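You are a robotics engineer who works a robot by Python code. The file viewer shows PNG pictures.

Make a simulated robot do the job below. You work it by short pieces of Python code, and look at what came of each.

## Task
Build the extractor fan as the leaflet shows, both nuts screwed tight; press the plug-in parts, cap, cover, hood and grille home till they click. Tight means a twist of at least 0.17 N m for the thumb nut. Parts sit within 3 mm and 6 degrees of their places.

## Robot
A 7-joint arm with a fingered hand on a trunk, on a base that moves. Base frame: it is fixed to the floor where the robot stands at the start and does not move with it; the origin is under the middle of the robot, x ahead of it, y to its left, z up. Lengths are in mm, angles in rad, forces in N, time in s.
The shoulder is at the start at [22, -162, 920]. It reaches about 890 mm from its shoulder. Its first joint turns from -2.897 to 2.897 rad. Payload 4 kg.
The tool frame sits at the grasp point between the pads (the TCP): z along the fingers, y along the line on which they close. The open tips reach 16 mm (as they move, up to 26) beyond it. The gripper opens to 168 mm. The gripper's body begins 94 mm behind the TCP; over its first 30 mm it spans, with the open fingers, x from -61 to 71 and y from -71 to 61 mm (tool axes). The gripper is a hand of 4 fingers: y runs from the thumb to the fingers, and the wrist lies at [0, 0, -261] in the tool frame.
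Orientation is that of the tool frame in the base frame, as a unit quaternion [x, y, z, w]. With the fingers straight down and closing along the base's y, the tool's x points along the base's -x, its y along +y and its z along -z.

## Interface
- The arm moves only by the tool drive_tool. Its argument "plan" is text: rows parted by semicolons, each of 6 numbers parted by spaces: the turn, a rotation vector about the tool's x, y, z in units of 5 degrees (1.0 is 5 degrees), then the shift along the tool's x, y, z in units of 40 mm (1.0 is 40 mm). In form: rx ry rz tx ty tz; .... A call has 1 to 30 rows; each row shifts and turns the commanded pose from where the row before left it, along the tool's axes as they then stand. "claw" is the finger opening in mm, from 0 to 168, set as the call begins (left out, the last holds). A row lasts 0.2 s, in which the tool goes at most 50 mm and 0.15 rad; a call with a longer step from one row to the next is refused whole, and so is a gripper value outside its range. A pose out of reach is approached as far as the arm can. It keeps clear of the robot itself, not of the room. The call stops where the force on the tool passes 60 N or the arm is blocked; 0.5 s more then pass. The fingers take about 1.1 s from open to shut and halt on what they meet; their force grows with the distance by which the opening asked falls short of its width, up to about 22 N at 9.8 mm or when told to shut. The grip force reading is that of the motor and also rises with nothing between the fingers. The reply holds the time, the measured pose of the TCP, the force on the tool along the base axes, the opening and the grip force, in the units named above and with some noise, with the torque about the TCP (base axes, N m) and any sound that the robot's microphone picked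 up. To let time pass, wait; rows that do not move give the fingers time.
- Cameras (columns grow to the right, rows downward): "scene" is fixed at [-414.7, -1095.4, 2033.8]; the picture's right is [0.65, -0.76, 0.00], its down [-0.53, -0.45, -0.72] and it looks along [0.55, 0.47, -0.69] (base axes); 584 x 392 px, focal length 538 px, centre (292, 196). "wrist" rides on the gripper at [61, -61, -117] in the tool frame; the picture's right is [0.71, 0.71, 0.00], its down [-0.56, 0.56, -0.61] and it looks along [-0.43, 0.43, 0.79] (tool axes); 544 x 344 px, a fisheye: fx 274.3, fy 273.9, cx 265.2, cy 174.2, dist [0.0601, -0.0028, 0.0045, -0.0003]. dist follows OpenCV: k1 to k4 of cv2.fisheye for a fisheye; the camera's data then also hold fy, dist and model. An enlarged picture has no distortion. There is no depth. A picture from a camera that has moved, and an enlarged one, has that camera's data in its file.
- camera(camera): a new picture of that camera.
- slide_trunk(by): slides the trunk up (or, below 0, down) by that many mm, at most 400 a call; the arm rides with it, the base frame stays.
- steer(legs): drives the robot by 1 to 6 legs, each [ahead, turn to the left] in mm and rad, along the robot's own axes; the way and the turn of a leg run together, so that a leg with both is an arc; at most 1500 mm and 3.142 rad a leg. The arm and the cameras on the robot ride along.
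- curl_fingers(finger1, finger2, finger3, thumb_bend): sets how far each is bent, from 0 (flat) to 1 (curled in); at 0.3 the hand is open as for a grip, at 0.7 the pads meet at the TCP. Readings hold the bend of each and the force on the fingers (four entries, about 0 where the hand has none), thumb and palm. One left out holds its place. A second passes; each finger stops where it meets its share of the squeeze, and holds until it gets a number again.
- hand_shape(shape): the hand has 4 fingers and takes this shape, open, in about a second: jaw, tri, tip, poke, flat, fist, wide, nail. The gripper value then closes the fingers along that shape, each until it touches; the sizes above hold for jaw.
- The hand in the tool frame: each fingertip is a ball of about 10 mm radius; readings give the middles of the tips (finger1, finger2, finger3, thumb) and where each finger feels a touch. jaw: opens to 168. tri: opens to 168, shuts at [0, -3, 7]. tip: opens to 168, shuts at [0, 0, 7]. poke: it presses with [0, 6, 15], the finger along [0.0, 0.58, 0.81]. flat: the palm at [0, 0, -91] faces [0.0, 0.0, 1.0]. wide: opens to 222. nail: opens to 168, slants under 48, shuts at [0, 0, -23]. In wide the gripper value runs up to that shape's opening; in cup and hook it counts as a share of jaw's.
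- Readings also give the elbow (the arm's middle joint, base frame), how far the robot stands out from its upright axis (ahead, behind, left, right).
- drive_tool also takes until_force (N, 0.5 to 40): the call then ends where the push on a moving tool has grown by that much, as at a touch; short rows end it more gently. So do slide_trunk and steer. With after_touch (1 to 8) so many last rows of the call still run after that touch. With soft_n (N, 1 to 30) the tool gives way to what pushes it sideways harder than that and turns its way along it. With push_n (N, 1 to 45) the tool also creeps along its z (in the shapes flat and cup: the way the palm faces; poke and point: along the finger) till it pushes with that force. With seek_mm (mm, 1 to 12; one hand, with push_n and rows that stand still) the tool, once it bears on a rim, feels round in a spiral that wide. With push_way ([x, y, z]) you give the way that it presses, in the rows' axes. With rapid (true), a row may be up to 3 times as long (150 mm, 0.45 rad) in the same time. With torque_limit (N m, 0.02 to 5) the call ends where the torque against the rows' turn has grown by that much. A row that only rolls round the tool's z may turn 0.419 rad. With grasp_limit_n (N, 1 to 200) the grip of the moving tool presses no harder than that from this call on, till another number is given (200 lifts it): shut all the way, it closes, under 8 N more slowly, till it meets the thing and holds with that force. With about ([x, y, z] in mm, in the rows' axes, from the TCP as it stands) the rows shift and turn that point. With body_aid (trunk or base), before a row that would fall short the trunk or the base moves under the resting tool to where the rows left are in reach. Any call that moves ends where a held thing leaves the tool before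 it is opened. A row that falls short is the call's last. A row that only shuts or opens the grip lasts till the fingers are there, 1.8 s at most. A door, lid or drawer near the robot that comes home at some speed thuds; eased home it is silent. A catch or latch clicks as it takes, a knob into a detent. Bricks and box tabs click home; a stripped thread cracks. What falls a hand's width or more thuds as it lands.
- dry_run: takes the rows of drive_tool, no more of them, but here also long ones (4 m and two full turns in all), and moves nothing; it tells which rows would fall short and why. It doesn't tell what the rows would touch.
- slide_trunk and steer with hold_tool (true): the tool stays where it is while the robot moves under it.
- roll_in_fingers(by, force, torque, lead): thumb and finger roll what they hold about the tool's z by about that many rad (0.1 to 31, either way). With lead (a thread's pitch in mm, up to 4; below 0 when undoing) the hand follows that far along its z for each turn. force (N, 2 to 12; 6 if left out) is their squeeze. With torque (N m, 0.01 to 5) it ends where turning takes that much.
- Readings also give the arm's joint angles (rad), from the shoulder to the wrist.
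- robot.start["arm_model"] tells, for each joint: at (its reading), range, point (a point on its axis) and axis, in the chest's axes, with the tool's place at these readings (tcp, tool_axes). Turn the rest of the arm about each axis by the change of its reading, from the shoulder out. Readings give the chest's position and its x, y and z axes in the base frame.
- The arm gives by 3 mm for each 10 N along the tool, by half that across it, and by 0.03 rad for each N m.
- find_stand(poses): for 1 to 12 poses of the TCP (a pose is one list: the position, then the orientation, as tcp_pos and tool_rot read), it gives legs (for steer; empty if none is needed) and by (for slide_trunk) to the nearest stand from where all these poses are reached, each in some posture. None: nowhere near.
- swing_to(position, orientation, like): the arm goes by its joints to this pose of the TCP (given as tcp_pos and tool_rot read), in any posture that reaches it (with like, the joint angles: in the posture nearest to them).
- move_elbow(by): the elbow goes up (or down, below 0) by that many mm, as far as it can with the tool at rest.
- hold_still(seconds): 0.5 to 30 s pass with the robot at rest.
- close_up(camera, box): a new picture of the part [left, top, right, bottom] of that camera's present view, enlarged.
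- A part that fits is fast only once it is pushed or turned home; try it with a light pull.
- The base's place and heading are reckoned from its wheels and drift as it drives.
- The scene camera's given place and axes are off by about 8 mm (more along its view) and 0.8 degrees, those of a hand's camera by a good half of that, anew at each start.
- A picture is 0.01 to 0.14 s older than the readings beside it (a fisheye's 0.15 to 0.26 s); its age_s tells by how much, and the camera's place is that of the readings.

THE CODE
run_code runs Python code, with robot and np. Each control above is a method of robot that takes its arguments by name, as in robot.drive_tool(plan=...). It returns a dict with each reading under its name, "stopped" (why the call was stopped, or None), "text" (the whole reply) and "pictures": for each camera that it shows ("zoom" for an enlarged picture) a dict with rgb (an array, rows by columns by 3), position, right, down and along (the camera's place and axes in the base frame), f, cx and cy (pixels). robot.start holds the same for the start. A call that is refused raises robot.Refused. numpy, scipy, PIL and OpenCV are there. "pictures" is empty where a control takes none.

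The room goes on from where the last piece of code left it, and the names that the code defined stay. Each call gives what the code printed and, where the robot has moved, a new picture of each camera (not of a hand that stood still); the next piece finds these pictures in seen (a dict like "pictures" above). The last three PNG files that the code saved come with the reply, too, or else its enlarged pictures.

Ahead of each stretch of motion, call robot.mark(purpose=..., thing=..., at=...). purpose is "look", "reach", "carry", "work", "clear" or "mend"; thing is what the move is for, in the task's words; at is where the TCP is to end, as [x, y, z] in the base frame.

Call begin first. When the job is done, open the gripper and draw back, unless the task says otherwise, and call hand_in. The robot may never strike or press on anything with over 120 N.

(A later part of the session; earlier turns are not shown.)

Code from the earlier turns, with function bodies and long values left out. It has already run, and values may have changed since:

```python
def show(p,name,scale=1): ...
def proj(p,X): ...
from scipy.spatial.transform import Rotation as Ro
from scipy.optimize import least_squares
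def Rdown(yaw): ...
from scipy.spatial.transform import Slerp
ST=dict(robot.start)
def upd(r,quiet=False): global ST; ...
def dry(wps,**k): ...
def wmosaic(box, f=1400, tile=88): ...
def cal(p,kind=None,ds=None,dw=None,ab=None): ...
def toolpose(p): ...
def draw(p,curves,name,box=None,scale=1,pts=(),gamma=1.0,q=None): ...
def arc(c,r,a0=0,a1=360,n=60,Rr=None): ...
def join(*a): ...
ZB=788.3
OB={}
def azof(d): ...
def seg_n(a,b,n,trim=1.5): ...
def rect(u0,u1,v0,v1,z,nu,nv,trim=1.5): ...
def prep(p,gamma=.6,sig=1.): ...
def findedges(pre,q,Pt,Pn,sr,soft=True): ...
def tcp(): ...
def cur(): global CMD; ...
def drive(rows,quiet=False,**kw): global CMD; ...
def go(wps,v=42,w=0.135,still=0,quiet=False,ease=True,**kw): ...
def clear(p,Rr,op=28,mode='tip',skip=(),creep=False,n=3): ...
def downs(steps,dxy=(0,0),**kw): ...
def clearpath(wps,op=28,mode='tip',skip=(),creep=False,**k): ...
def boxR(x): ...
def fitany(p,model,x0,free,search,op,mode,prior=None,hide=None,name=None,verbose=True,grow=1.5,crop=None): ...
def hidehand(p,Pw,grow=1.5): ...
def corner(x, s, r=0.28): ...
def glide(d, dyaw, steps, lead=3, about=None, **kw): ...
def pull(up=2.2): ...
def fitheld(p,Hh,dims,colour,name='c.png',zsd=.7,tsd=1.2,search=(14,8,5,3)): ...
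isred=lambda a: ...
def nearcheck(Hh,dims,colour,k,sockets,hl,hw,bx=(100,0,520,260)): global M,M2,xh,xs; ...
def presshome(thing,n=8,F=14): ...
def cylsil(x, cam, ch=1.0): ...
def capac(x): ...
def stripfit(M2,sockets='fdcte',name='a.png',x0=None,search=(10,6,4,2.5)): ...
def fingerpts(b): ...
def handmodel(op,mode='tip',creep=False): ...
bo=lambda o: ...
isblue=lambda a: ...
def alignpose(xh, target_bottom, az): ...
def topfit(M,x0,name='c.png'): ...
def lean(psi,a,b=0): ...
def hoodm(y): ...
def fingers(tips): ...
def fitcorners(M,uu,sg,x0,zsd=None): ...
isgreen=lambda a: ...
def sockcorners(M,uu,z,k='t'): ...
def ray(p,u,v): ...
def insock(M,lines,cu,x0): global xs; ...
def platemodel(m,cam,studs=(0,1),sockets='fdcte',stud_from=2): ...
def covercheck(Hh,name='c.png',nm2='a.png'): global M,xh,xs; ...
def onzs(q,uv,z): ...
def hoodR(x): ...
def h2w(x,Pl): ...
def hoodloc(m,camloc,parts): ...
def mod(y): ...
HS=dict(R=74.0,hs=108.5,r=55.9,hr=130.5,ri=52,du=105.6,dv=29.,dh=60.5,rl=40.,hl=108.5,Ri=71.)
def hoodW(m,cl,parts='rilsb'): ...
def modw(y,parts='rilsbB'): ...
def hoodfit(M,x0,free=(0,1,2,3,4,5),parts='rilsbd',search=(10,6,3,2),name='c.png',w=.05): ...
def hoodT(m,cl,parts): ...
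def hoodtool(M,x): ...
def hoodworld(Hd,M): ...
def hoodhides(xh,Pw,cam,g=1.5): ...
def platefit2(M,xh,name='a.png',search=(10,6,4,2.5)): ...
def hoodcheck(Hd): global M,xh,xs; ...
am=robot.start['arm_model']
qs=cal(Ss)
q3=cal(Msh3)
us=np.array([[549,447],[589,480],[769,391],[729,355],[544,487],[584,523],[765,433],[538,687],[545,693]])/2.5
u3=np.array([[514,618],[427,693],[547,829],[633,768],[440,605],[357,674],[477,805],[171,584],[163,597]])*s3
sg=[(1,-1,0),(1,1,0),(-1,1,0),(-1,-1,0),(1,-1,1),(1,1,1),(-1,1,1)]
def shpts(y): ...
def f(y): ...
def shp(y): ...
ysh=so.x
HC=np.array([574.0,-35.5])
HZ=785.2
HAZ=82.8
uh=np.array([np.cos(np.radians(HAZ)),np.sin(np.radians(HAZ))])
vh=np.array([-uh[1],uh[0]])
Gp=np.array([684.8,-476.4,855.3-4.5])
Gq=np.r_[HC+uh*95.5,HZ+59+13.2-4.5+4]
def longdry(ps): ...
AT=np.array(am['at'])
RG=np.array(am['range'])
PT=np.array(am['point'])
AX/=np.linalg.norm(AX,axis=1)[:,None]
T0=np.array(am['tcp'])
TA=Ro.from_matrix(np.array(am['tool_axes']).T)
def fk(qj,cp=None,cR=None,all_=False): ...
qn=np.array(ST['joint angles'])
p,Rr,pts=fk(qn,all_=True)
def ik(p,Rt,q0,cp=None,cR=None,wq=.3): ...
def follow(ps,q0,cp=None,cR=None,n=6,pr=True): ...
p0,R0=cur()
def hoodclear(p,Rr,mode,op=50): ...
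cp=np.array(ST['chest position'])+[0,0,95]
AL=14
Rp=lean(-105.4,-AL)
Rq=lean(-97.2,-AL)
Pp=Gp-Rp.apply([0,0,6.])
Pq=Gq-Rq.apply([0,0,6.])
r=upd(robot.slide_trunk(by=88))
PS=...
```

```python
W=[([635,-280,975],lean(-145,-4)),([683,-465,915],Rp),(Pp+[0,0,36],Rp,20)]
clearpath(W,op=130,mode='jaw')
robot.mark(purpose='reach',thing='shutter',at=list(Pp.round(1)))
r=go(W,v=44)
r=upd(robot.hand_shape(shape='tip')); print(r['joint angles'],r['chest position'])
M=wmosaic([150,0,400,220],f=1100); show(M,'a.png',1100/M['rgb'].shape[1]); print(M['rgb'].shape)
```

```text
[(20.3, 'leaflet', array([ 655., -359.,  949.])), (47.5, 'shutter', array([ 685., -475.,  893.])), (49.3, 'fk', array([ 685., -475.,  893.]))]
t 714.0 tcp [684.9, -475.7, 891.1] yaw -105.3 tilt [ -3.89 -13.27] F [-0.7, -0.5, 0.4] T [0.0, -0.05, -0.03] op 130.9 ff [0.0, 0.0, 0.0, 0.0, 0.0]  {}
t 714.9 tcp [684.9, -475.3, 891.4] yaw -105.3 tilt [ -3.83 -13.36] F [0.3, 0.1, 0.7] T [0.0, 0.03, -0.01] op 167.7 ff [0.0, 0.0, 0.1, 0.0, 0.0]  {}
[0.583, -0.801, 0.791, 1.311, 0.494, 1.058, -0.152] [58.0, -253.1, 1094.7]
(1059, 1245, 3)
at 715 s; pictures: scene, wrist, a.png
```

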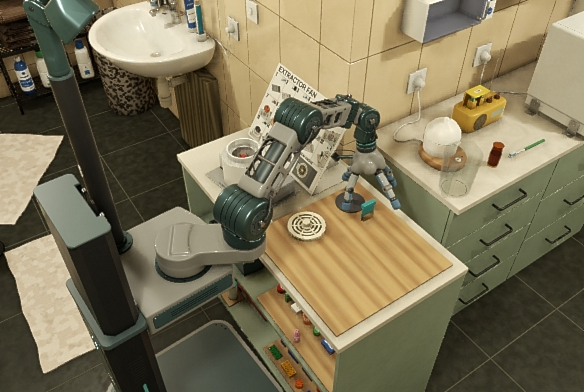

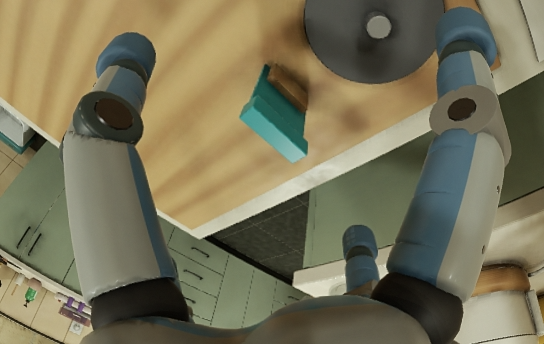

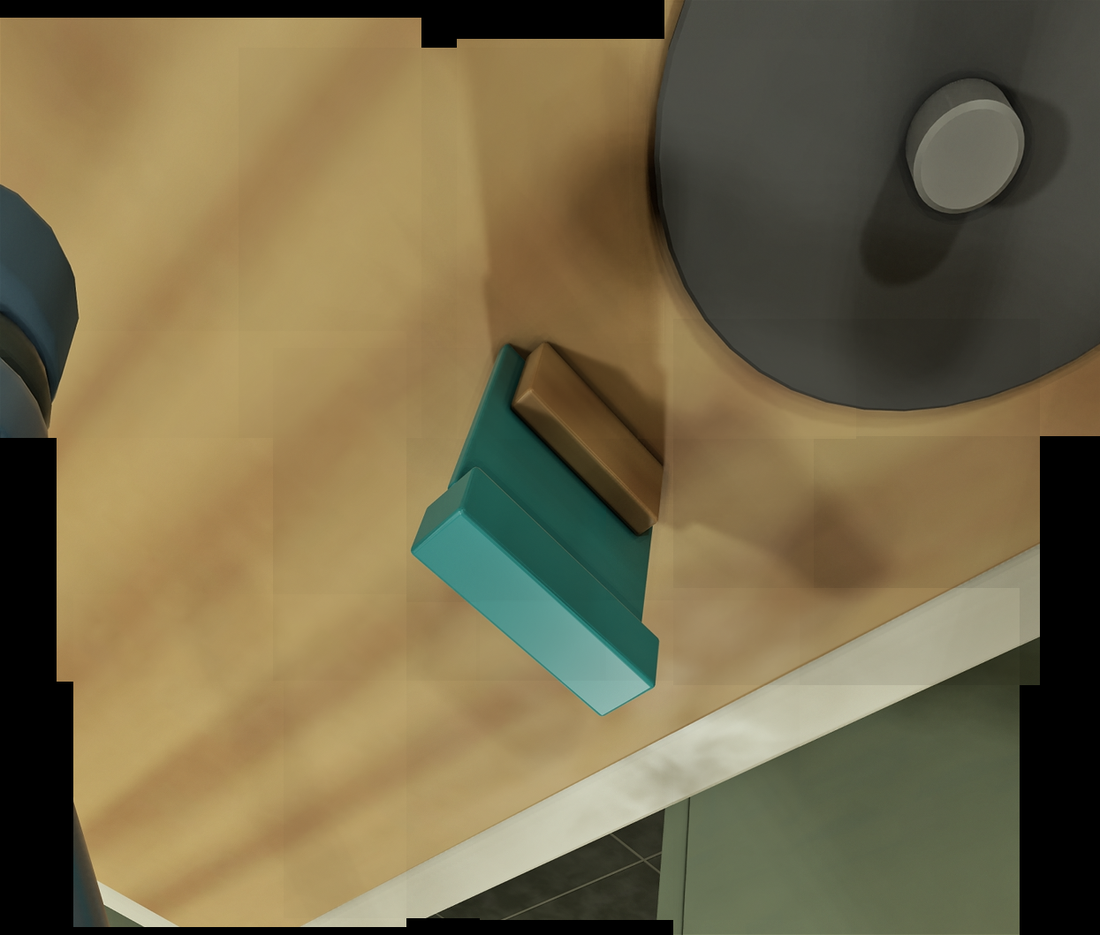

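```python
SD=dict(L=50.,W=14.,H=13.3,bl=49.,bt=2.5,T=68.)
def shloc(m,parts='bB',zmax=None):
    L,W,H=m['L']/2-.15,m['W']/2-.15,m['H']-.15; l,t,T=m['bl']/2,m['bt']/2,m['T']; a=[]
    if 'b' in parts:
        a+=[rect(-L,L,-W,W,-.15,24,8),seg_n([L,-W,-H],[-L,-W,-H],24),seg_n([L,W,-H],[L,W,0],8),seg_n([-L,-W,-H],[-L,-W,0],8),seg_n([L,-W,-H],[L,W,-H],8)]
    if 'B' in parts: a+=[seg_n([l,t,-24],[l,t,-T],24),seg_n([-l,-t,-22],[-l,-t,-(zmax or T)],16)]
    if 'e' in parts: a+=[seg_n([l,-t,-T],[-l,-t,-T],24)]
    return join(*a)
def s2w(x,Pl): return np.array(x[:3])+hoodR(x).apply(Pl)
def shfit(M,x0,parts='bB',zmax=None,free=range(6),search=(8,5,3,2),name='c.png',dims=(),w=2.):
    x0=np.array(x0,float)
    def mod(y):
        m=dict(SD); m.update(zip(dims,y[6:])); a,b=shloc(m,parts,zmax); return s2w(y[:6],a),s2w(y[:6],b)
    y0=np.r_[x0,[SD[k] for k in dims]]
    return fitany(M,mod,y0,list(free)+list(range(6,6+len(dims))),search,0,0,prior=lambda y:np.r_[(y[4:6]-x0[4:6])/w,(y[6:]-y0[6:])/.5],name=name,grow=2)
xsh=shfit(M,[684.8,-476.4,855.3,164.6,0,0],zmax=42,free=(0,1,3),search=(14,8),name=None)
xsh=shfit(M,xsh,zmax=42,dims=('W','H','bl'))
Mf=wmosaic([295,0,450,100],f=1100); xsh0=xsh.copy()
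def fmod(y): return join(arc([y[0],y[1],ZB+y[3]],y[2],170,330,80),arc([y[0],y[1],ZB+y[5]],y[4],190,330,24))
yf=fitany(Mf,fmod,[706.3,-393.3,50,3.5,8,20],[0,1,2,4,5],(14,8,4,2),0,0,name='b.png')
```

```text
fit n 147 inl 45 med 1.51 [ 683.6  -479.22  855.3   165.76    0.      0.  ]
fit n 144 inl 131 med 0.17 [ 683.36 -478.62  856.9   164.16    1.8     0.24   13.36   14.56   49.78]
fit n 91 inl 89 med 0.19 [ 706.97 -394.57   50.79    3.5     8.13   17.75]
at 715 s; pictures: c.png, b.png
```

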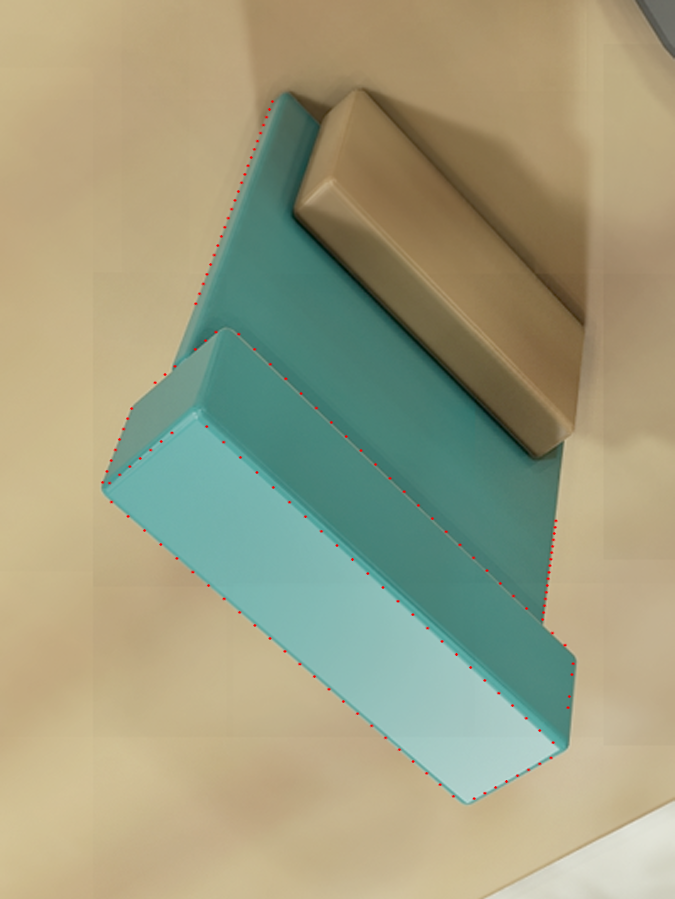

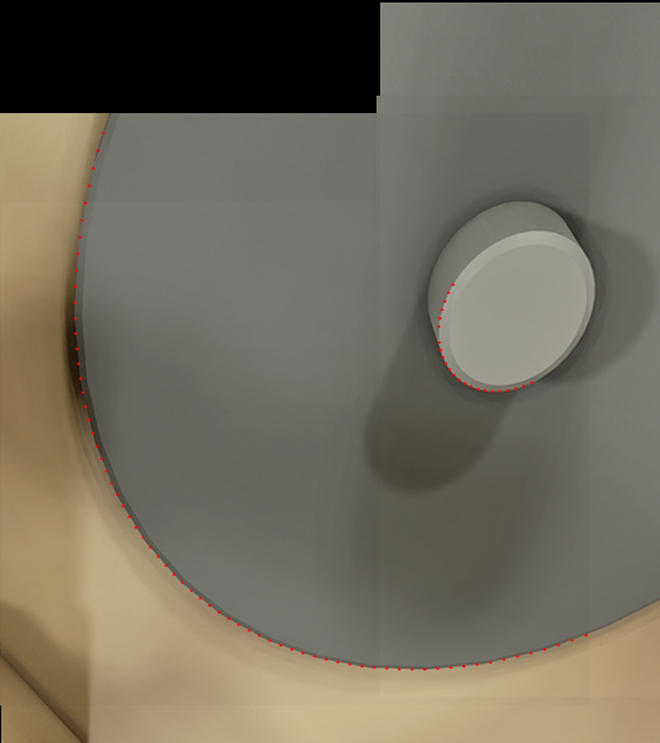

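```python
q4=cal(M); s4=M['rgb'].shape[1]/1100
u4=np.array([[462,512],[411,551],[603,716],[656,686],[474,466],[427,508],[659,641],[507,344],[497,352]])*s4
sg4=[(1,-1,0),(1,1,0),(-1,1,0),(-1,-1,0),(1,-1,1),(1,1,1),(-1,-1,1)]
def shpts2(y,sg):
    x=y[:9]; P_=[corner(x,s,.25) for s in sg]; Rb=boxR(x)
    P_+=[np.array(x[:3])+Rb.apply([y[9]/2-.2,s*(y[10]/2-.2),-y[11]+.2]) for s in(-1,1)]; return np.array(P_)
def f(y): return np.r_[(proj(qs,shpts2(y,sg)+y[15:18])-us).ravel()/.7,(proj(q3,shpts2(y,sg)+y[12:15])-u3).ravel()/2.,(proj(q4,shpts2(y,sg4))-u4).ravel()/1.,y[12:15]/[1.5,1.5,.8],y[15:18]/[2,2,.8],(y[2]-y[11]-ZB)/.7]
so=least_squares(f,np.r_[ysh,0,0,0]); ysh2=so.x; print(ysh2.round(2),np.abs(so.fun).max())
```

```text
[ 683.48 -477.91  857.01  164.56   50.3    13.55   13.49   -0.11    0.72   48.92    3.11   68.81    0.04    0.62   -0.33    0.19    1.22   -0.08] 2.657426765404807
at 715 s; pictures: none, as the robot has not moved
```

```python
SD.update(L=50.1,W=13.6,H=13.8,bl=49.4,bt=3.,T=69.)
Rp=lean(-105.6,-AL); Gp=np.array([683.5,-478.2,852.2]); Pp=Gp-Rp.apply([0,0,6.]); print(Pp,tcp()-cur()[0])
r=go([(Pp+[0,0,18],Rp,10),(Pp+[0,0,-.3],Rp,9)],claw=63,still=1)
def shtool(M,x):
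    tp,Rr=toolpose(M); Rb=Rr.inv()*hoodR(x); return dict(top=Rr.inv().apply(np.array(x[:3])-tp),R=Rb)
def shworld(Hs,M):
    tp,Rr=toolpose(M); Rw=Rr*Hs['R']; up=Rw.apply([0,0,1.]); ax=Rw.apply([1,0,0.]); return np.r_[tp+Rr.apply(Hs['top']),azof(ax[:2]),np.degrees(-up[1]),np.degrees(up[0])]
M=wmosaic([170,20,380,240],f=1000)
xsh=shfit(M,[683.5,-478.2,856.8,164.4,0.5,0.4],zmax=40,free=(0,1,3),search=(14,8),name=None)
xsh=shfit(M,xsh[:6],zmax=40,free=(0,1,2,3))
tp,Rr=toolpose(M); print('grip point in tool',Rr.inv().apply(xsh[:3]-[0,0,4.5]-tp),ST['fingertips'])
```

```text
[ 683.89 -476.8   858.02] [-0.29 -0.3  -1.22]
t 716.8 tcp [685.3, -475.8, 856.7] yaw -105.3 tilt [ -3.83 -13.36] F [0.5, 0.6, 0.5] T [-0.04, 0.01, -0.01] op 62.4 ff [0.0, 0.0, 0.0, 0.1, 0.1]  {}
fit n 147 inl 103 med 0.63 [ 684.54 -477.87  856.8   164.23    0.5     0.4 ]
fit n 134 inl 124 med 0.33 [ 684.51 -477.71  856.9   164.19    0.5     0.4 ]
grip point in tool [-0.94 -0.24  4.67] [[124.0, -0.6, -12.3], [-0.6, 42.5, 6.5], [-123.6, 0.4, -13.5], [-0.3, -40.9, 6.9]]
at 717 s; pictures: scene, wrist, c.png
```

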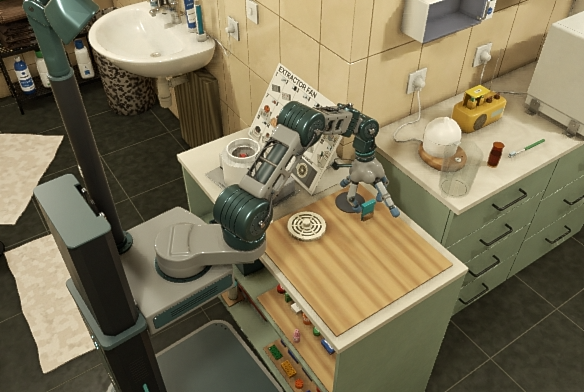

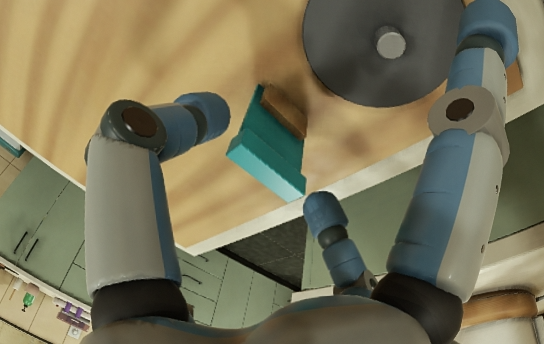

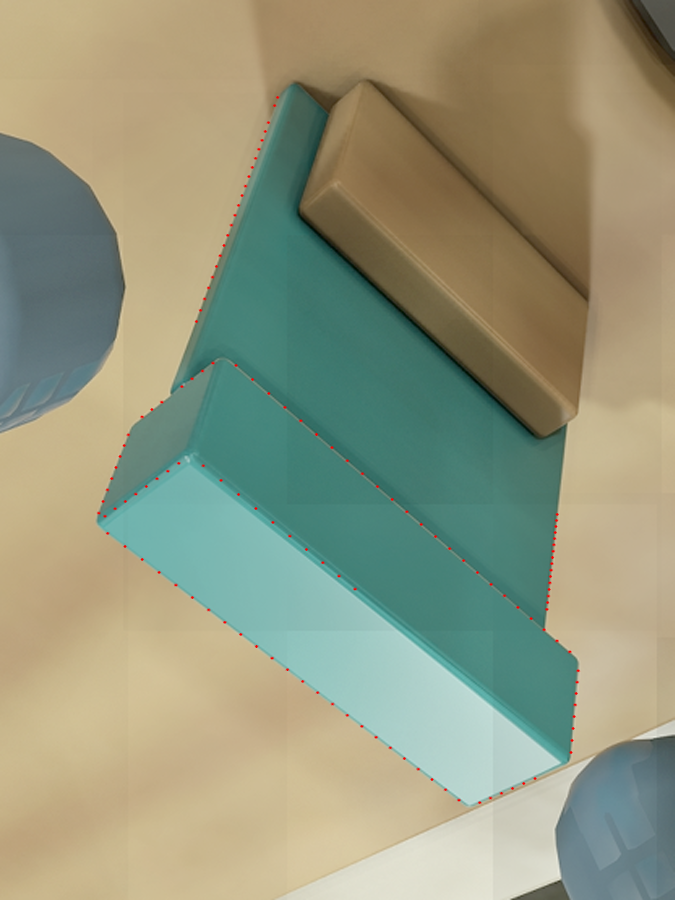

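```python
r=drive([np.zeros(6)],claw=41); print(r['bend'])
r=upd(robot.curl_fingers(finger1=0.0,finger3=0.0)); print(r['bend'],r['fingertips'])
M=wmosaic([170,20,380,240],f=1000)
xsh=shfit(M,xsh[:6],zmax=40); Hs=shtool(M,xsh[:6]); print(Hs['top'],Hs['R'].as_euler('xyz',degrees=True))
```

```text
t 718.1 tcp [685.4, -475.9, 856.7] yaw -105.3 tilt [ -3.83 -13.36] F [0.0, 0.5, 0.4] T [0.02, 0.02, -0.02] op 46.6 ff [0.0, 11.5, 0.0, 0.0, 11.5]  {'mean force': [0.0, -0.04, 0.22], 'touch': [None, [0.5, 24.0, 6.5], None, [-0.3, -25.6, 5.0]]}
[0.14, 0.6, 0.14, 0.58]
t 719.1 tcp [685.4, -475.8, 856.7] yaw -105.3 tilt [ -3.83 -13.36] F [-0.4, 0.3, 0.4] T [0.05, 0.0, 0.01] op 114.2 ff [0.0, 11.2, 0.1, 0.1, 11.2]  {'mean force': [0.25, -0.13, 0.09], 'touch': [None, [-0.6, 23.0, 7.4], None, [-0.4, -27.0, 6.2]]}
[0.05, 0.6, 0.06, 0.58] [[122.7, 0.9, -11.2], [0.2, 29.8, 5.6], [-123.4, 0.0, -12.2], [-0.2, -33.9, 7.0]]
fit n 123 inl 106 med 0.22 [ 682.74 -477.29  857.48  163.52    2.97    0.17]
[-2.27 -2.17 -0.23] [163.16   1.09 -89.11]
at 719 s; pictures: scene, wrist, c.png
```

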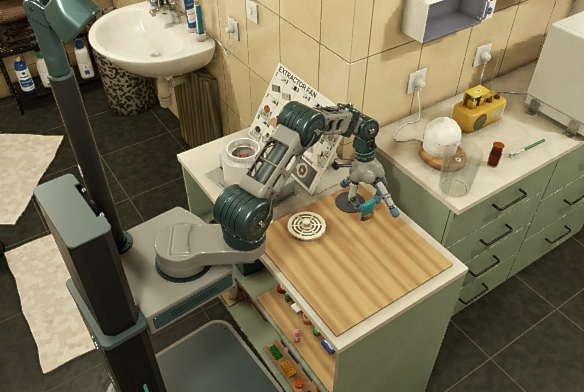

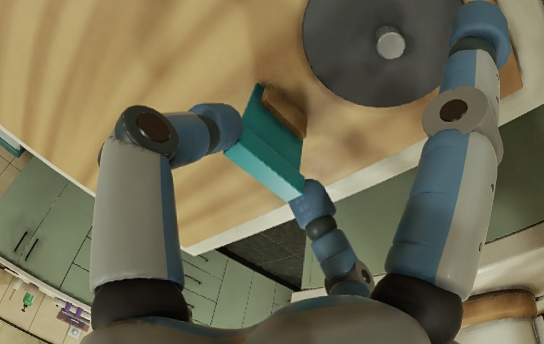

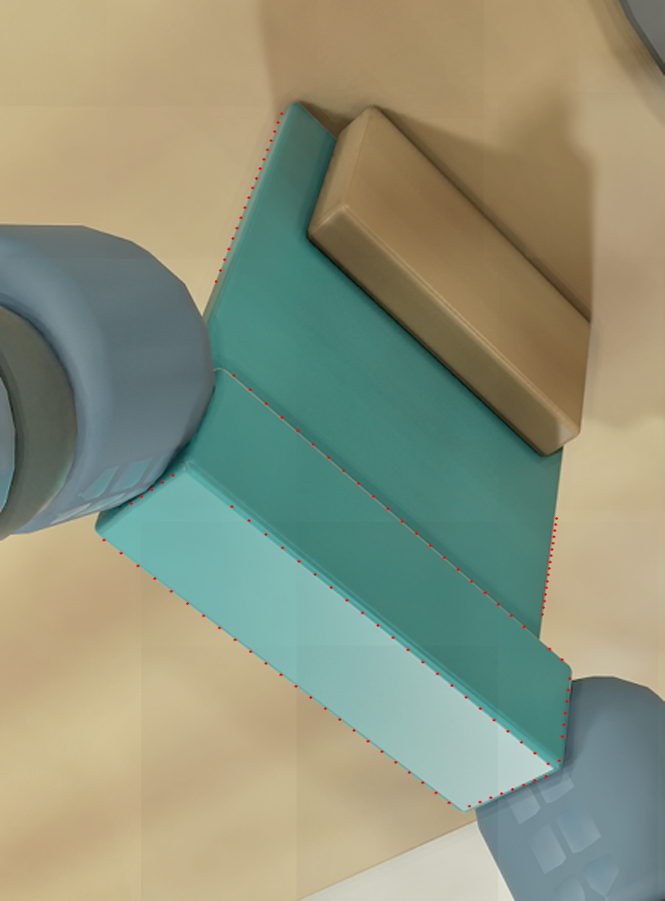

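```python
OB.pop('shutter',None); p0,R0=cur()
Rq=lean(-97.2+0.5,-AL)
slotw=np.r_[HC+uh*95.5,HZ+59]
Ph=slotw+[0,0,69+11]-Rq.apply([-1.5,-2.1,0]); print(Ph)
W=[(p0+[0,0,34],R0,13),([622,-190,1000],lean(-99,-7)),(Ph+[1,10,72],lean(-97,-7)),(Ph,Rq,18)]
clearpath(W,op=47,mode=(0.05,.59,.05,.59)); dry(W)
robot.mark(purpose='carry',thing='shutter',at=list((Ph-[0,0,62]).round(1)))
r=go(W,v=40,still=2); print(r['bend'],r['joint angles'])
M=wmosaic([130,0,420,240],f=1000); show(M,'a.png',1200/M['rgb'].shape[1]); print(M['rgb'].shape)
```

```text
[588.22  60.45 923.84]
[(8.9, 'leaflet', array([ 670., -414.,  915.])), (23.6, 'hood', array([588.,  60., 924.])), (32.3, 'hoodtop', array([588.,  60., 924.]))]
22 every row is in reach
fingertips at the last pose, as now bent (base frame): [[603.0, 182.0, 906.0], [618.0, 56.0, 918.0], [575.0, -55.0, 965.0], [554.0, 63.0, 917.0]]
t 724.5 tcp [587.8, 61.0, 924.6] yaw -96.7 tilt [ -1.76 -13.59] F [0.4, -0.3, -0.7] T [0.01, -0.01, 0.02] op 115.1 ff [0.0, 10.7, 0.0, 0.1, 10.6]  {'mean force': [0.07, -0.04, -0.31], 'touch': [None, [0.1, 22.4, 6.7], None, [-0.7, -26.9, 7.7]]}
[0.04, 0.6, 0.04, 0.58] [-0.311, -0.85, 0.822, 1.129, 0.597, 1.367, 0.494]
(1077, 1330, 3)
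at 724 s; pictures: scene, wrist, a.png
```

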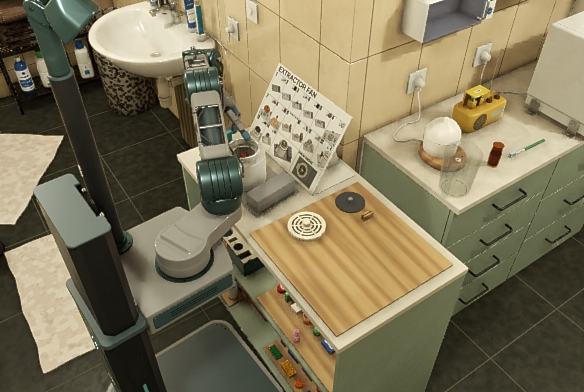

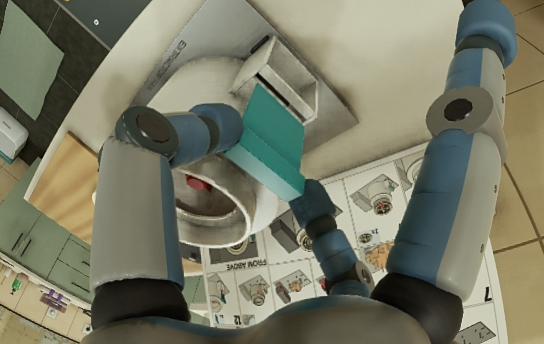

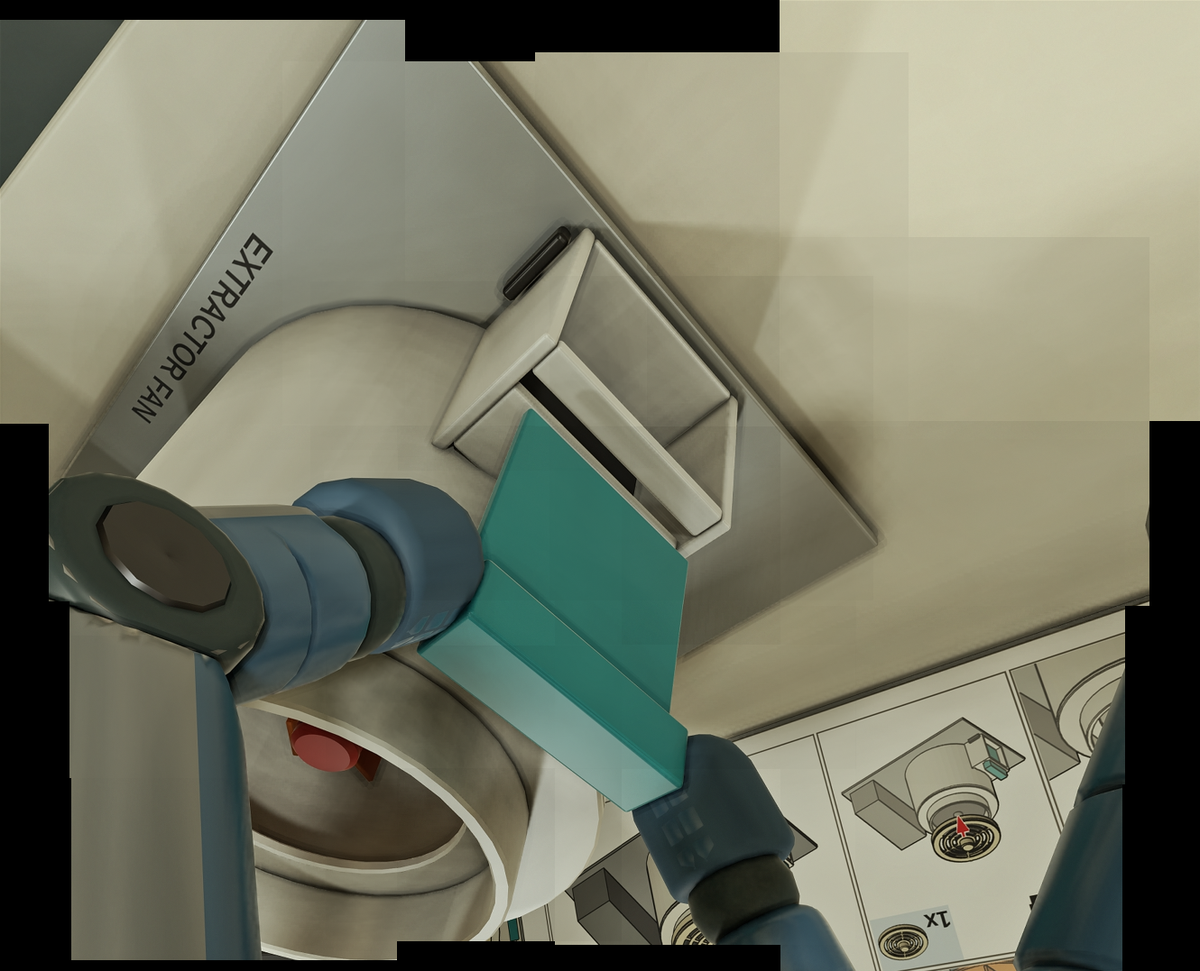

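```python
def ductloc(m):
    h,u,v=m['dh'],m['du'],m['dv']
    return join(seg_n([m['s1'],-25,h-.3],[m['s1'],25,h-.3],30),seg_n([u-.2,-v+.2,3],[u-.2,-v+.2,h-3],20),seg_n([u-3,-v+.2,h-.2],[94,-v+.2,h-.2],8),
                seg_n([72,v-3,h-.3],[u-2,v-3,h-.3],20),seg_n([u-.3,-26,.5],[u-.3,26,.5],20),arc([0,0,.5],m['R']-.3,28,58,20),seg_n([m['s0'],-26,h-.3],[m['s0'],25,h-.3],30))
def ductfit(M,x0,xsh=None,free=(0,1,2,3),search=(8,5,3,2),name='b.png',dims=()):
    x0=np.array(x0,float)
    def mod(y):
        m=dict(HS); m.update(zip(dims,y[6:])); a,b=ductloc(m); return h2w(y[:6],a),h2w(y[:6],b)
    def hide(Pw,cam):
        s=np.linspace(0,.7,300)[:,None,None]; L=hoodR(xsh).inv().apply((Pw[None]+(cam-Pw)[None]*s-xsh[:3]).reshape(-1,3)).reshape(300,-1,3)
        return ((abs(L[...,0])<25.8)&(((abs(L[...,1])<2.1)&(L[...,2]>-69.5))|((abs(L[...,1])<7.5)&(L[...,2]>-14.5)))&(L[...,2]<.5)).any(0)
    y0=np.r_[x0,[HS[k] for k in dims]]
    return fitany(M,mod,y0,list(free)+list(range(6,6+len(dims))),search,0,0,prior=lambda y:np.r_[(y[3]-HAZ)/.5,(y[2]-HZ)/1.,(y[6:]-y0[6:])/.4],name=name,grow=2,hide=hide)
xsh=shfit(M,shworld(Hs,M),parts='bBe',free=(0,1,3,4),search=(14,8),name=None)
xsh=shfit(M,xsh[:6],parts='bBe',dims=('W','H','T','bl'),w=3)
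xd=ductfit(M,[*HC,HZ,HAZ,0,0],xsh[:6],search=(10,6,4,2),dims=('dh','s1','s0'))
def shgo(xsh,xd):
    b=s2w(xsh[:6],np.array([[0,0,-SD['T']],[0,0,0]])); L=hoodR(xd[:6]).inv().apply(b-xd[:3]); print('blade end (u,v,z)',L[0],'bar top',L[1],'turn %.2f'%((xd[3]-xsh[3])%180-90)); return L
L=shgo(xsh,xd)
```

```text
fit n 144 inl 71 med 1.02 [586.16  59.14 925.37 171.71   2.04   0.59]
fit n 137 inl 123 med 0.20 [584.99  60.58 926.8  172.92   1.47  -0.09  12.72  14.38  69.    47.8 ]
fit n 113 inl 107 med 0.16 [573.93 -36.65 783.61  82.89   0.     0.    61.24  97.94  92.8 ]
blade end (u,v,z) [99.61  1.17 74.21] bar top [ 97.85   1.06 143.19] turn -0.04
at 724 s; pictures: c.png, b.png
```

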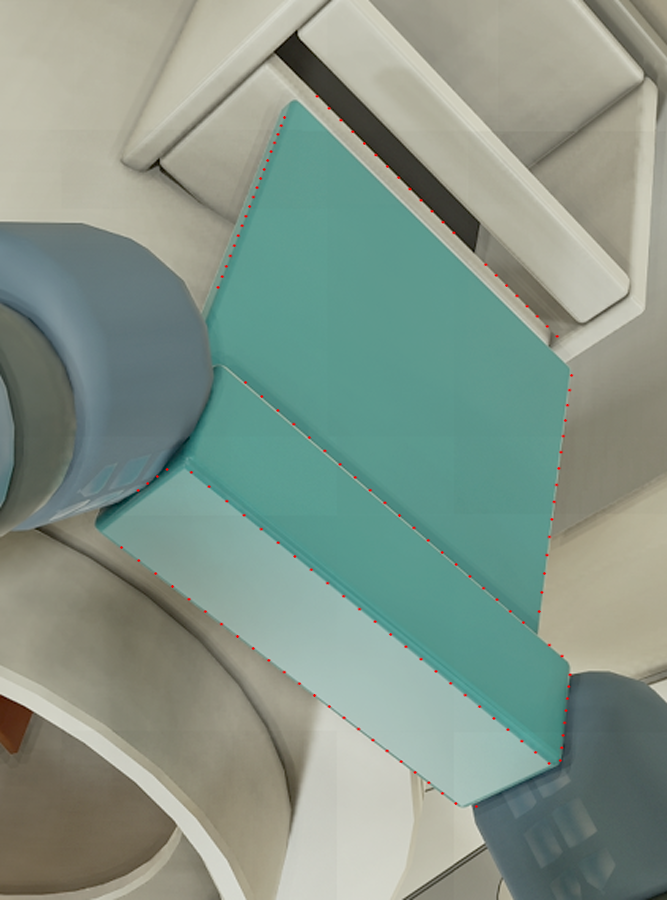

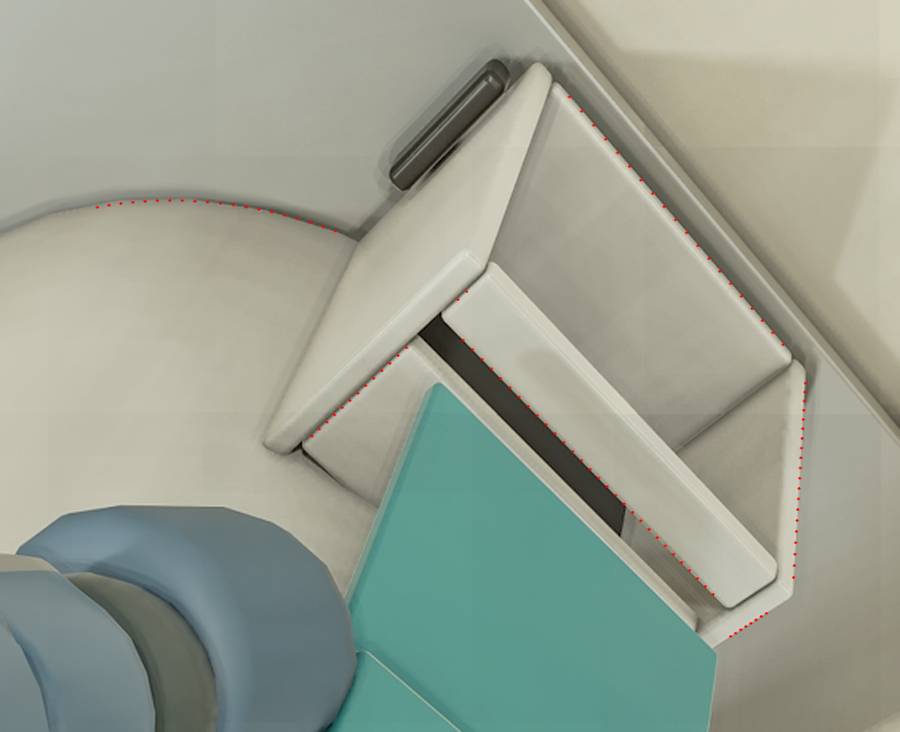

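```python
def tealpic(M):
    im=M['rgb'].astype(float); t=(im[...,1]-im[...,0])/(im[...,1]+im[...,0]+8); bl=(im[...,2]-im[...,1])/(im[...,1]+im[...,2]+8)
    a=np.clip((t-.02)/.25,0,1)*np.clip((.03-bl)/.04,0,1); o=dict(M); g=(40+170*a); o['rgb']=np.stack([g,g,g],-1).astype(np.uint8); return o
def shfit2(M,x0,dims=(),name='c.png',search=(8,5,3,2),w=3,zmax=None,free=range(6)):
    # blade outline from the colour mask, bar edges from the picture
    q=cal(M); p1=prep(M); p2=prep(tealpic(M)); x0=np.array(x0,float); y=np.r_[x0,[SD[k] for k in dims]]; y0=y.copy(); fr=list(free)+list(range(6,len(y)))
    def mod(y,parts):
        m=dict(SD); m.update(zip(dims,y[6:])); a,b=shloc(m,parts,zmax); return s2w(y[:6],a),s2w(y[:6],b)
    PB='B' if zmax else 'Be'
    for sr in search:
        D=[]
        for pre,parts in((p1,'b'),(p2,PB)):
            E,nr,ok=findedges(pre,q,*mod(y,parts),sr); ok&=~hidehand(M,mod(y,parts)[0],1.); D.append((parts,E,nr,ok))
        def f(z):
            yy=y.copy(); yy[fr]=z; return np.r_[np.concatenate([((proj(q,mod(yy,pa)[0][ok])-E[ok])*nr[ok]).sum(1) for pa,E,nr,ok in D]),(yy[4:6]-x0[4:6])/w,(yy[6:]-y0[6:])/.5]
        so=least_squares(f,y[fr],loss='cauchy',f_scale=max(sr/4,.7)); y[fr]=so.x
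    print('shutter n',len(so.fun),'med %.2f'%np.median(abs(so.fun)),y)
    P_=np.concatenate([mod(y,pa)[0][ok] for pa,E,nr,ok in D]); uv=proj(q,P_); b=(uv[:,0].min()-60,uv[:,1].min()-90,uv[:,0].max()+90,uv[:,1].max()+40); draw(M,[P_],name,b,2,gamma=.7); return y
show(tealpic(M),'a.png',.7)
x1=shfit2(M,[586.2,59.1,925.4,172.5,-1,0],search=(20,12,8,5,3,2))
L=shgo(x1,xd)
x2=shfit2(M,x1[:6],dims=('W','H','T','bl','bt'),search=(4,2))
L=shgo(x2,xd); print(shtool(M,x1[:6])['top'],shtool(M,x2[:6])['top'])
```

```text
shutter n 151 med 0.24 [585.51  59.36 924.97 173.49  -0.17  -0.65]
blade end (u,v,z) [96.6  -0.4  72.37] bar top [ 96.7    0.39 141.37] turn -0.60
shutter n 154 med 0.20 [585.76  58.99 924.64 173.37  -0.06  -0.56  13.78  13.82  69.    49.57   3.08]
blade end (u,v,z) [96.37 -0.57 72.03] bar top [ 96.36   0.11 141.03] turn -0.49
[-1.93 -2.08  0.1 ] [-2.18 -1.8   0.51]
at 724 s; pictures: a.png, c.png
```

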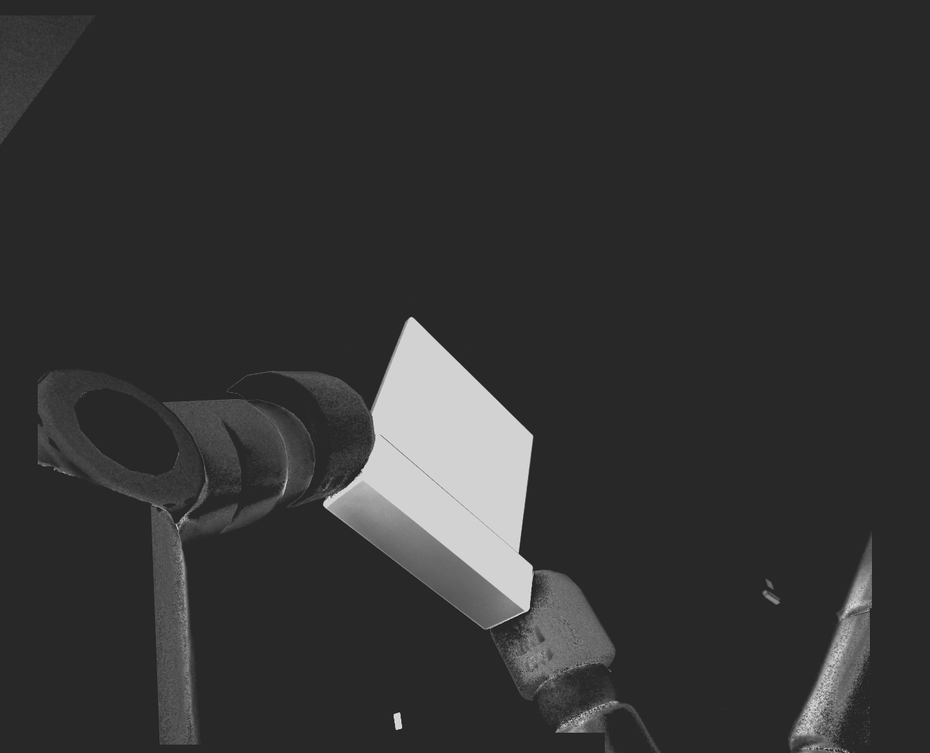

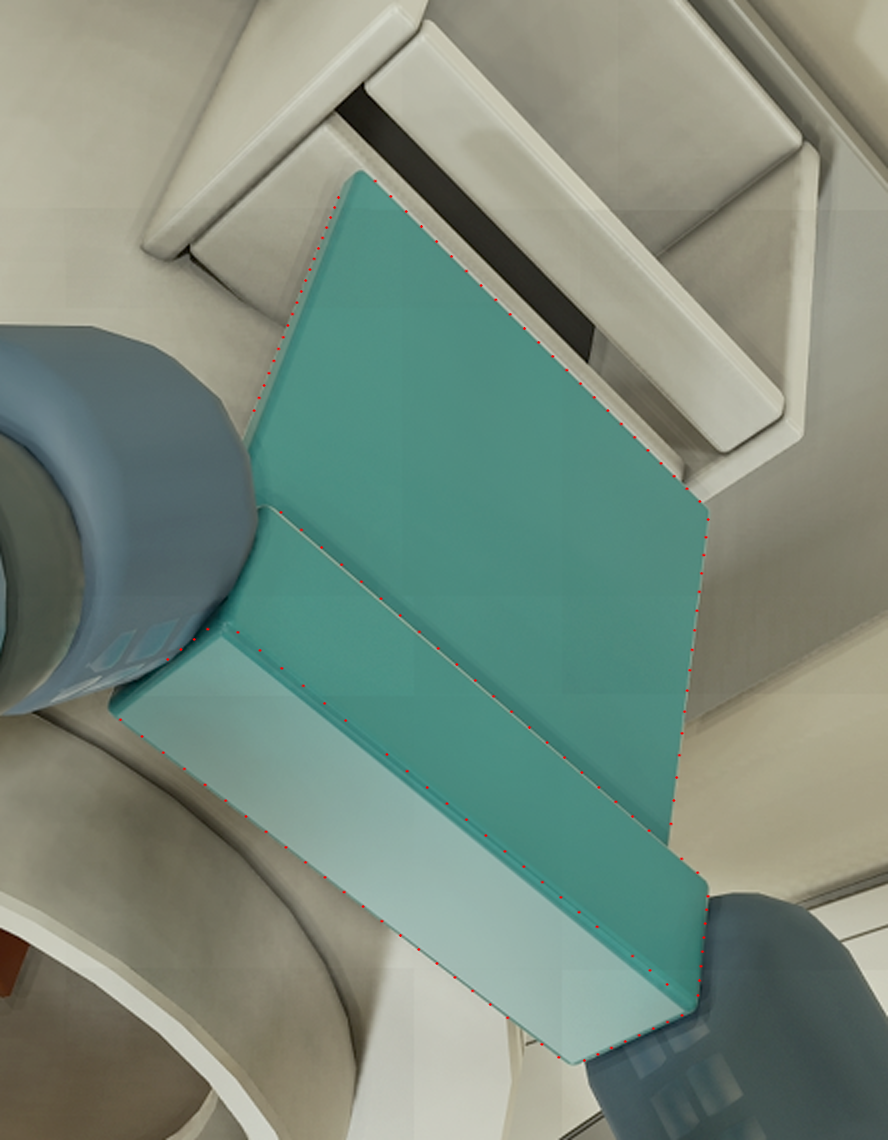

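```python
SD.update(W=13.8,H=13.8,bl=49.6,bt=3.05); Hs=shtool(M,x2[:6]); HS2=dict(dh=61.2,s1=97.95); HS.update(HS2)
dd=-1.0*uh+0.3*vh
r=glide(dd,-0.4,[3,3,2.2,0,0],lead=2)
def shcheck(zmax=None):
    global M,xsh,xd,Hs
    M=wmosaic([190,20,380,230],f=1000); xsh=shfit2(M,shworld(Hs,M),search=(6,4,2),w=1.5,zmax=zmax); xd=ductfit(M,xd[:6],xsh[:6],search=(10,6,4,2)); Hs=shtool(M,xsh[:6]); return shgo(xsh,xd)
L=shcheck()
```

```text
t 725.5 tcp [586.3, 60.0, 917.0] yaw -97.1 tilt [ -1.73 -13.52] F [0.0, 0.2, -0.2] T [0.01, -0.01, -0.02] op 115.1 ff [0.1, 10.7, 0.0, 0.0, 10.6]  {'mean force': [0.21, 0.09, 0.19], 'touch': [None, [0.1, 23.1, 6.8], None, [-0.4, -26.7, 6.4]]}
shutter n 149 med 0.24 [584.35  57.89 916.92 172.84   0.18  -0.57]
fit n 114 inl 102 med 0.24 [573.85 -36.77 784.42  83.08   0.     0.  ]
blade end (u,v,z) [95.53  0.33 63.5 ] bar top [ 95.23   0.98 132.5 ] turn 0.24
at 726 s; pictures: scene, wrist, c.png, b.png
```

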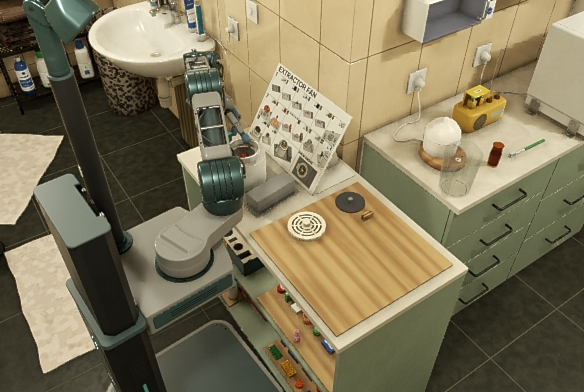

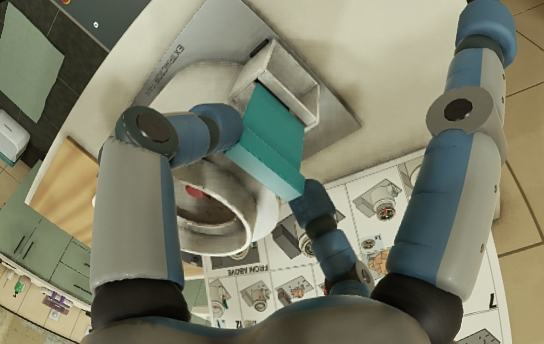

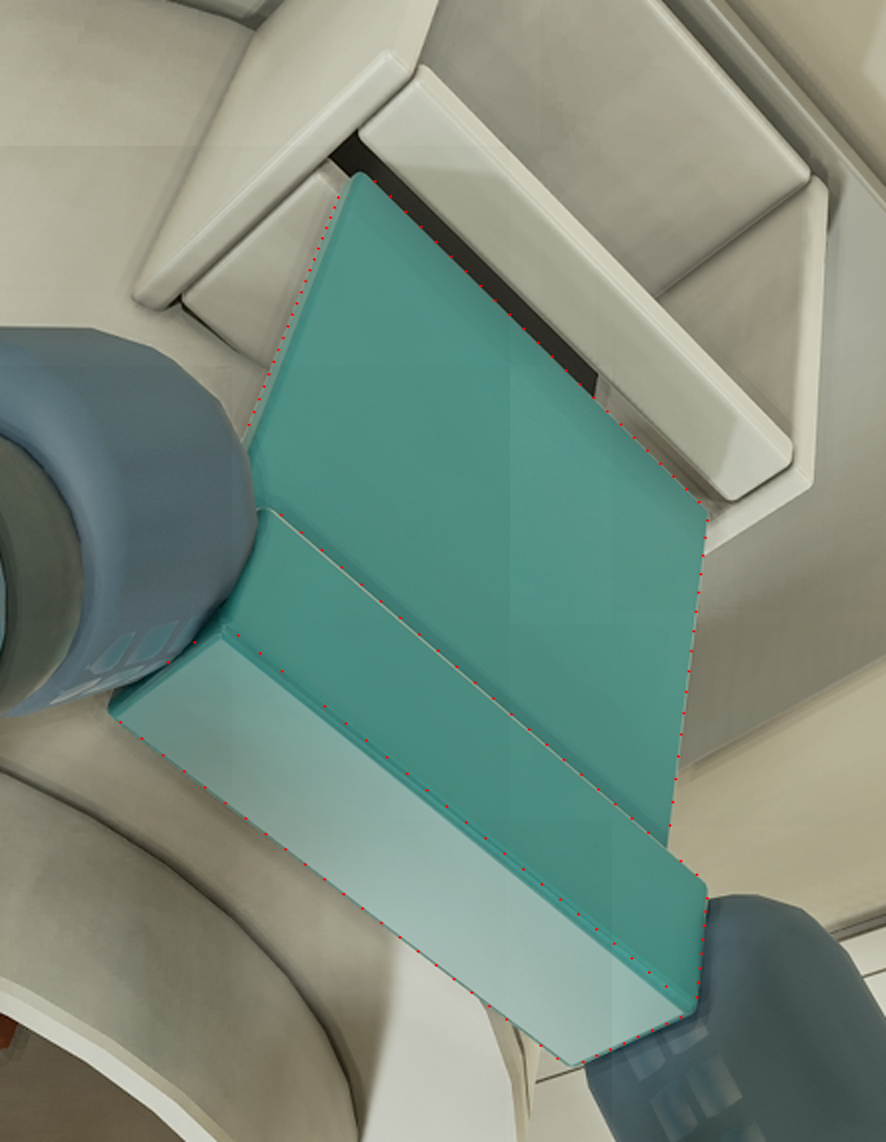

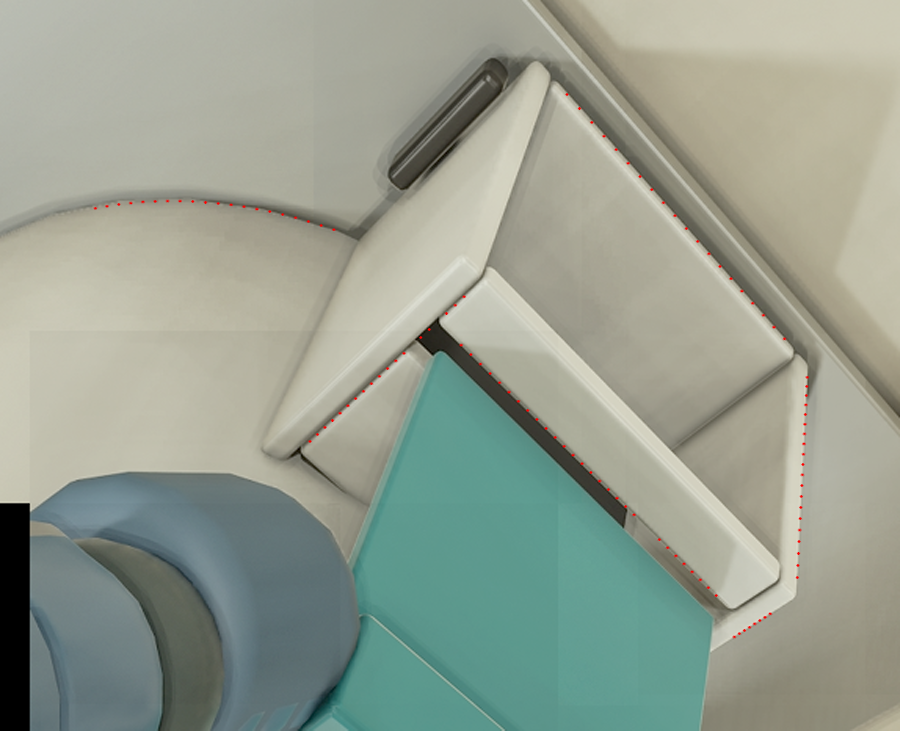

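```python
pe=tcp()-[0,0,56]; print(hoodclear(pe,cur()[1],(0.04,.59,0.04,.59)))
r=downs([2,2,2.5,3.5,5,5,5,5,5,5,4,3,2.5,2,1.5,1.2],until_force=2.5); print(r['stopped'])
M=wmosaic([190,20,380,230],f=1000); show(M,'a.png',1000/M['rgb'].shape[1])
```

```text
{'wall': np.float64(14.3), 'ledge': np.float64(10.3), 'rim': np.float64(17.9), 'cap': np.float64(11.9)}
t 729.2 tcp [587.2, 61.0, 862.2] yaw -97.1 tilt [ -1.73 -13.52] F [0.4, 0.2, -0.1] T [-0.01, 0.01, 0.01] op 115.1 ff [0.0, 10.7, 0.0, 0.0, 10.7]  {'touch': [None, [-0.1, 23.4, 6.9], None, [0.6, -27.1, 6.9]]}
None
at 729 s; pictures: scene, wrist, a.png
```

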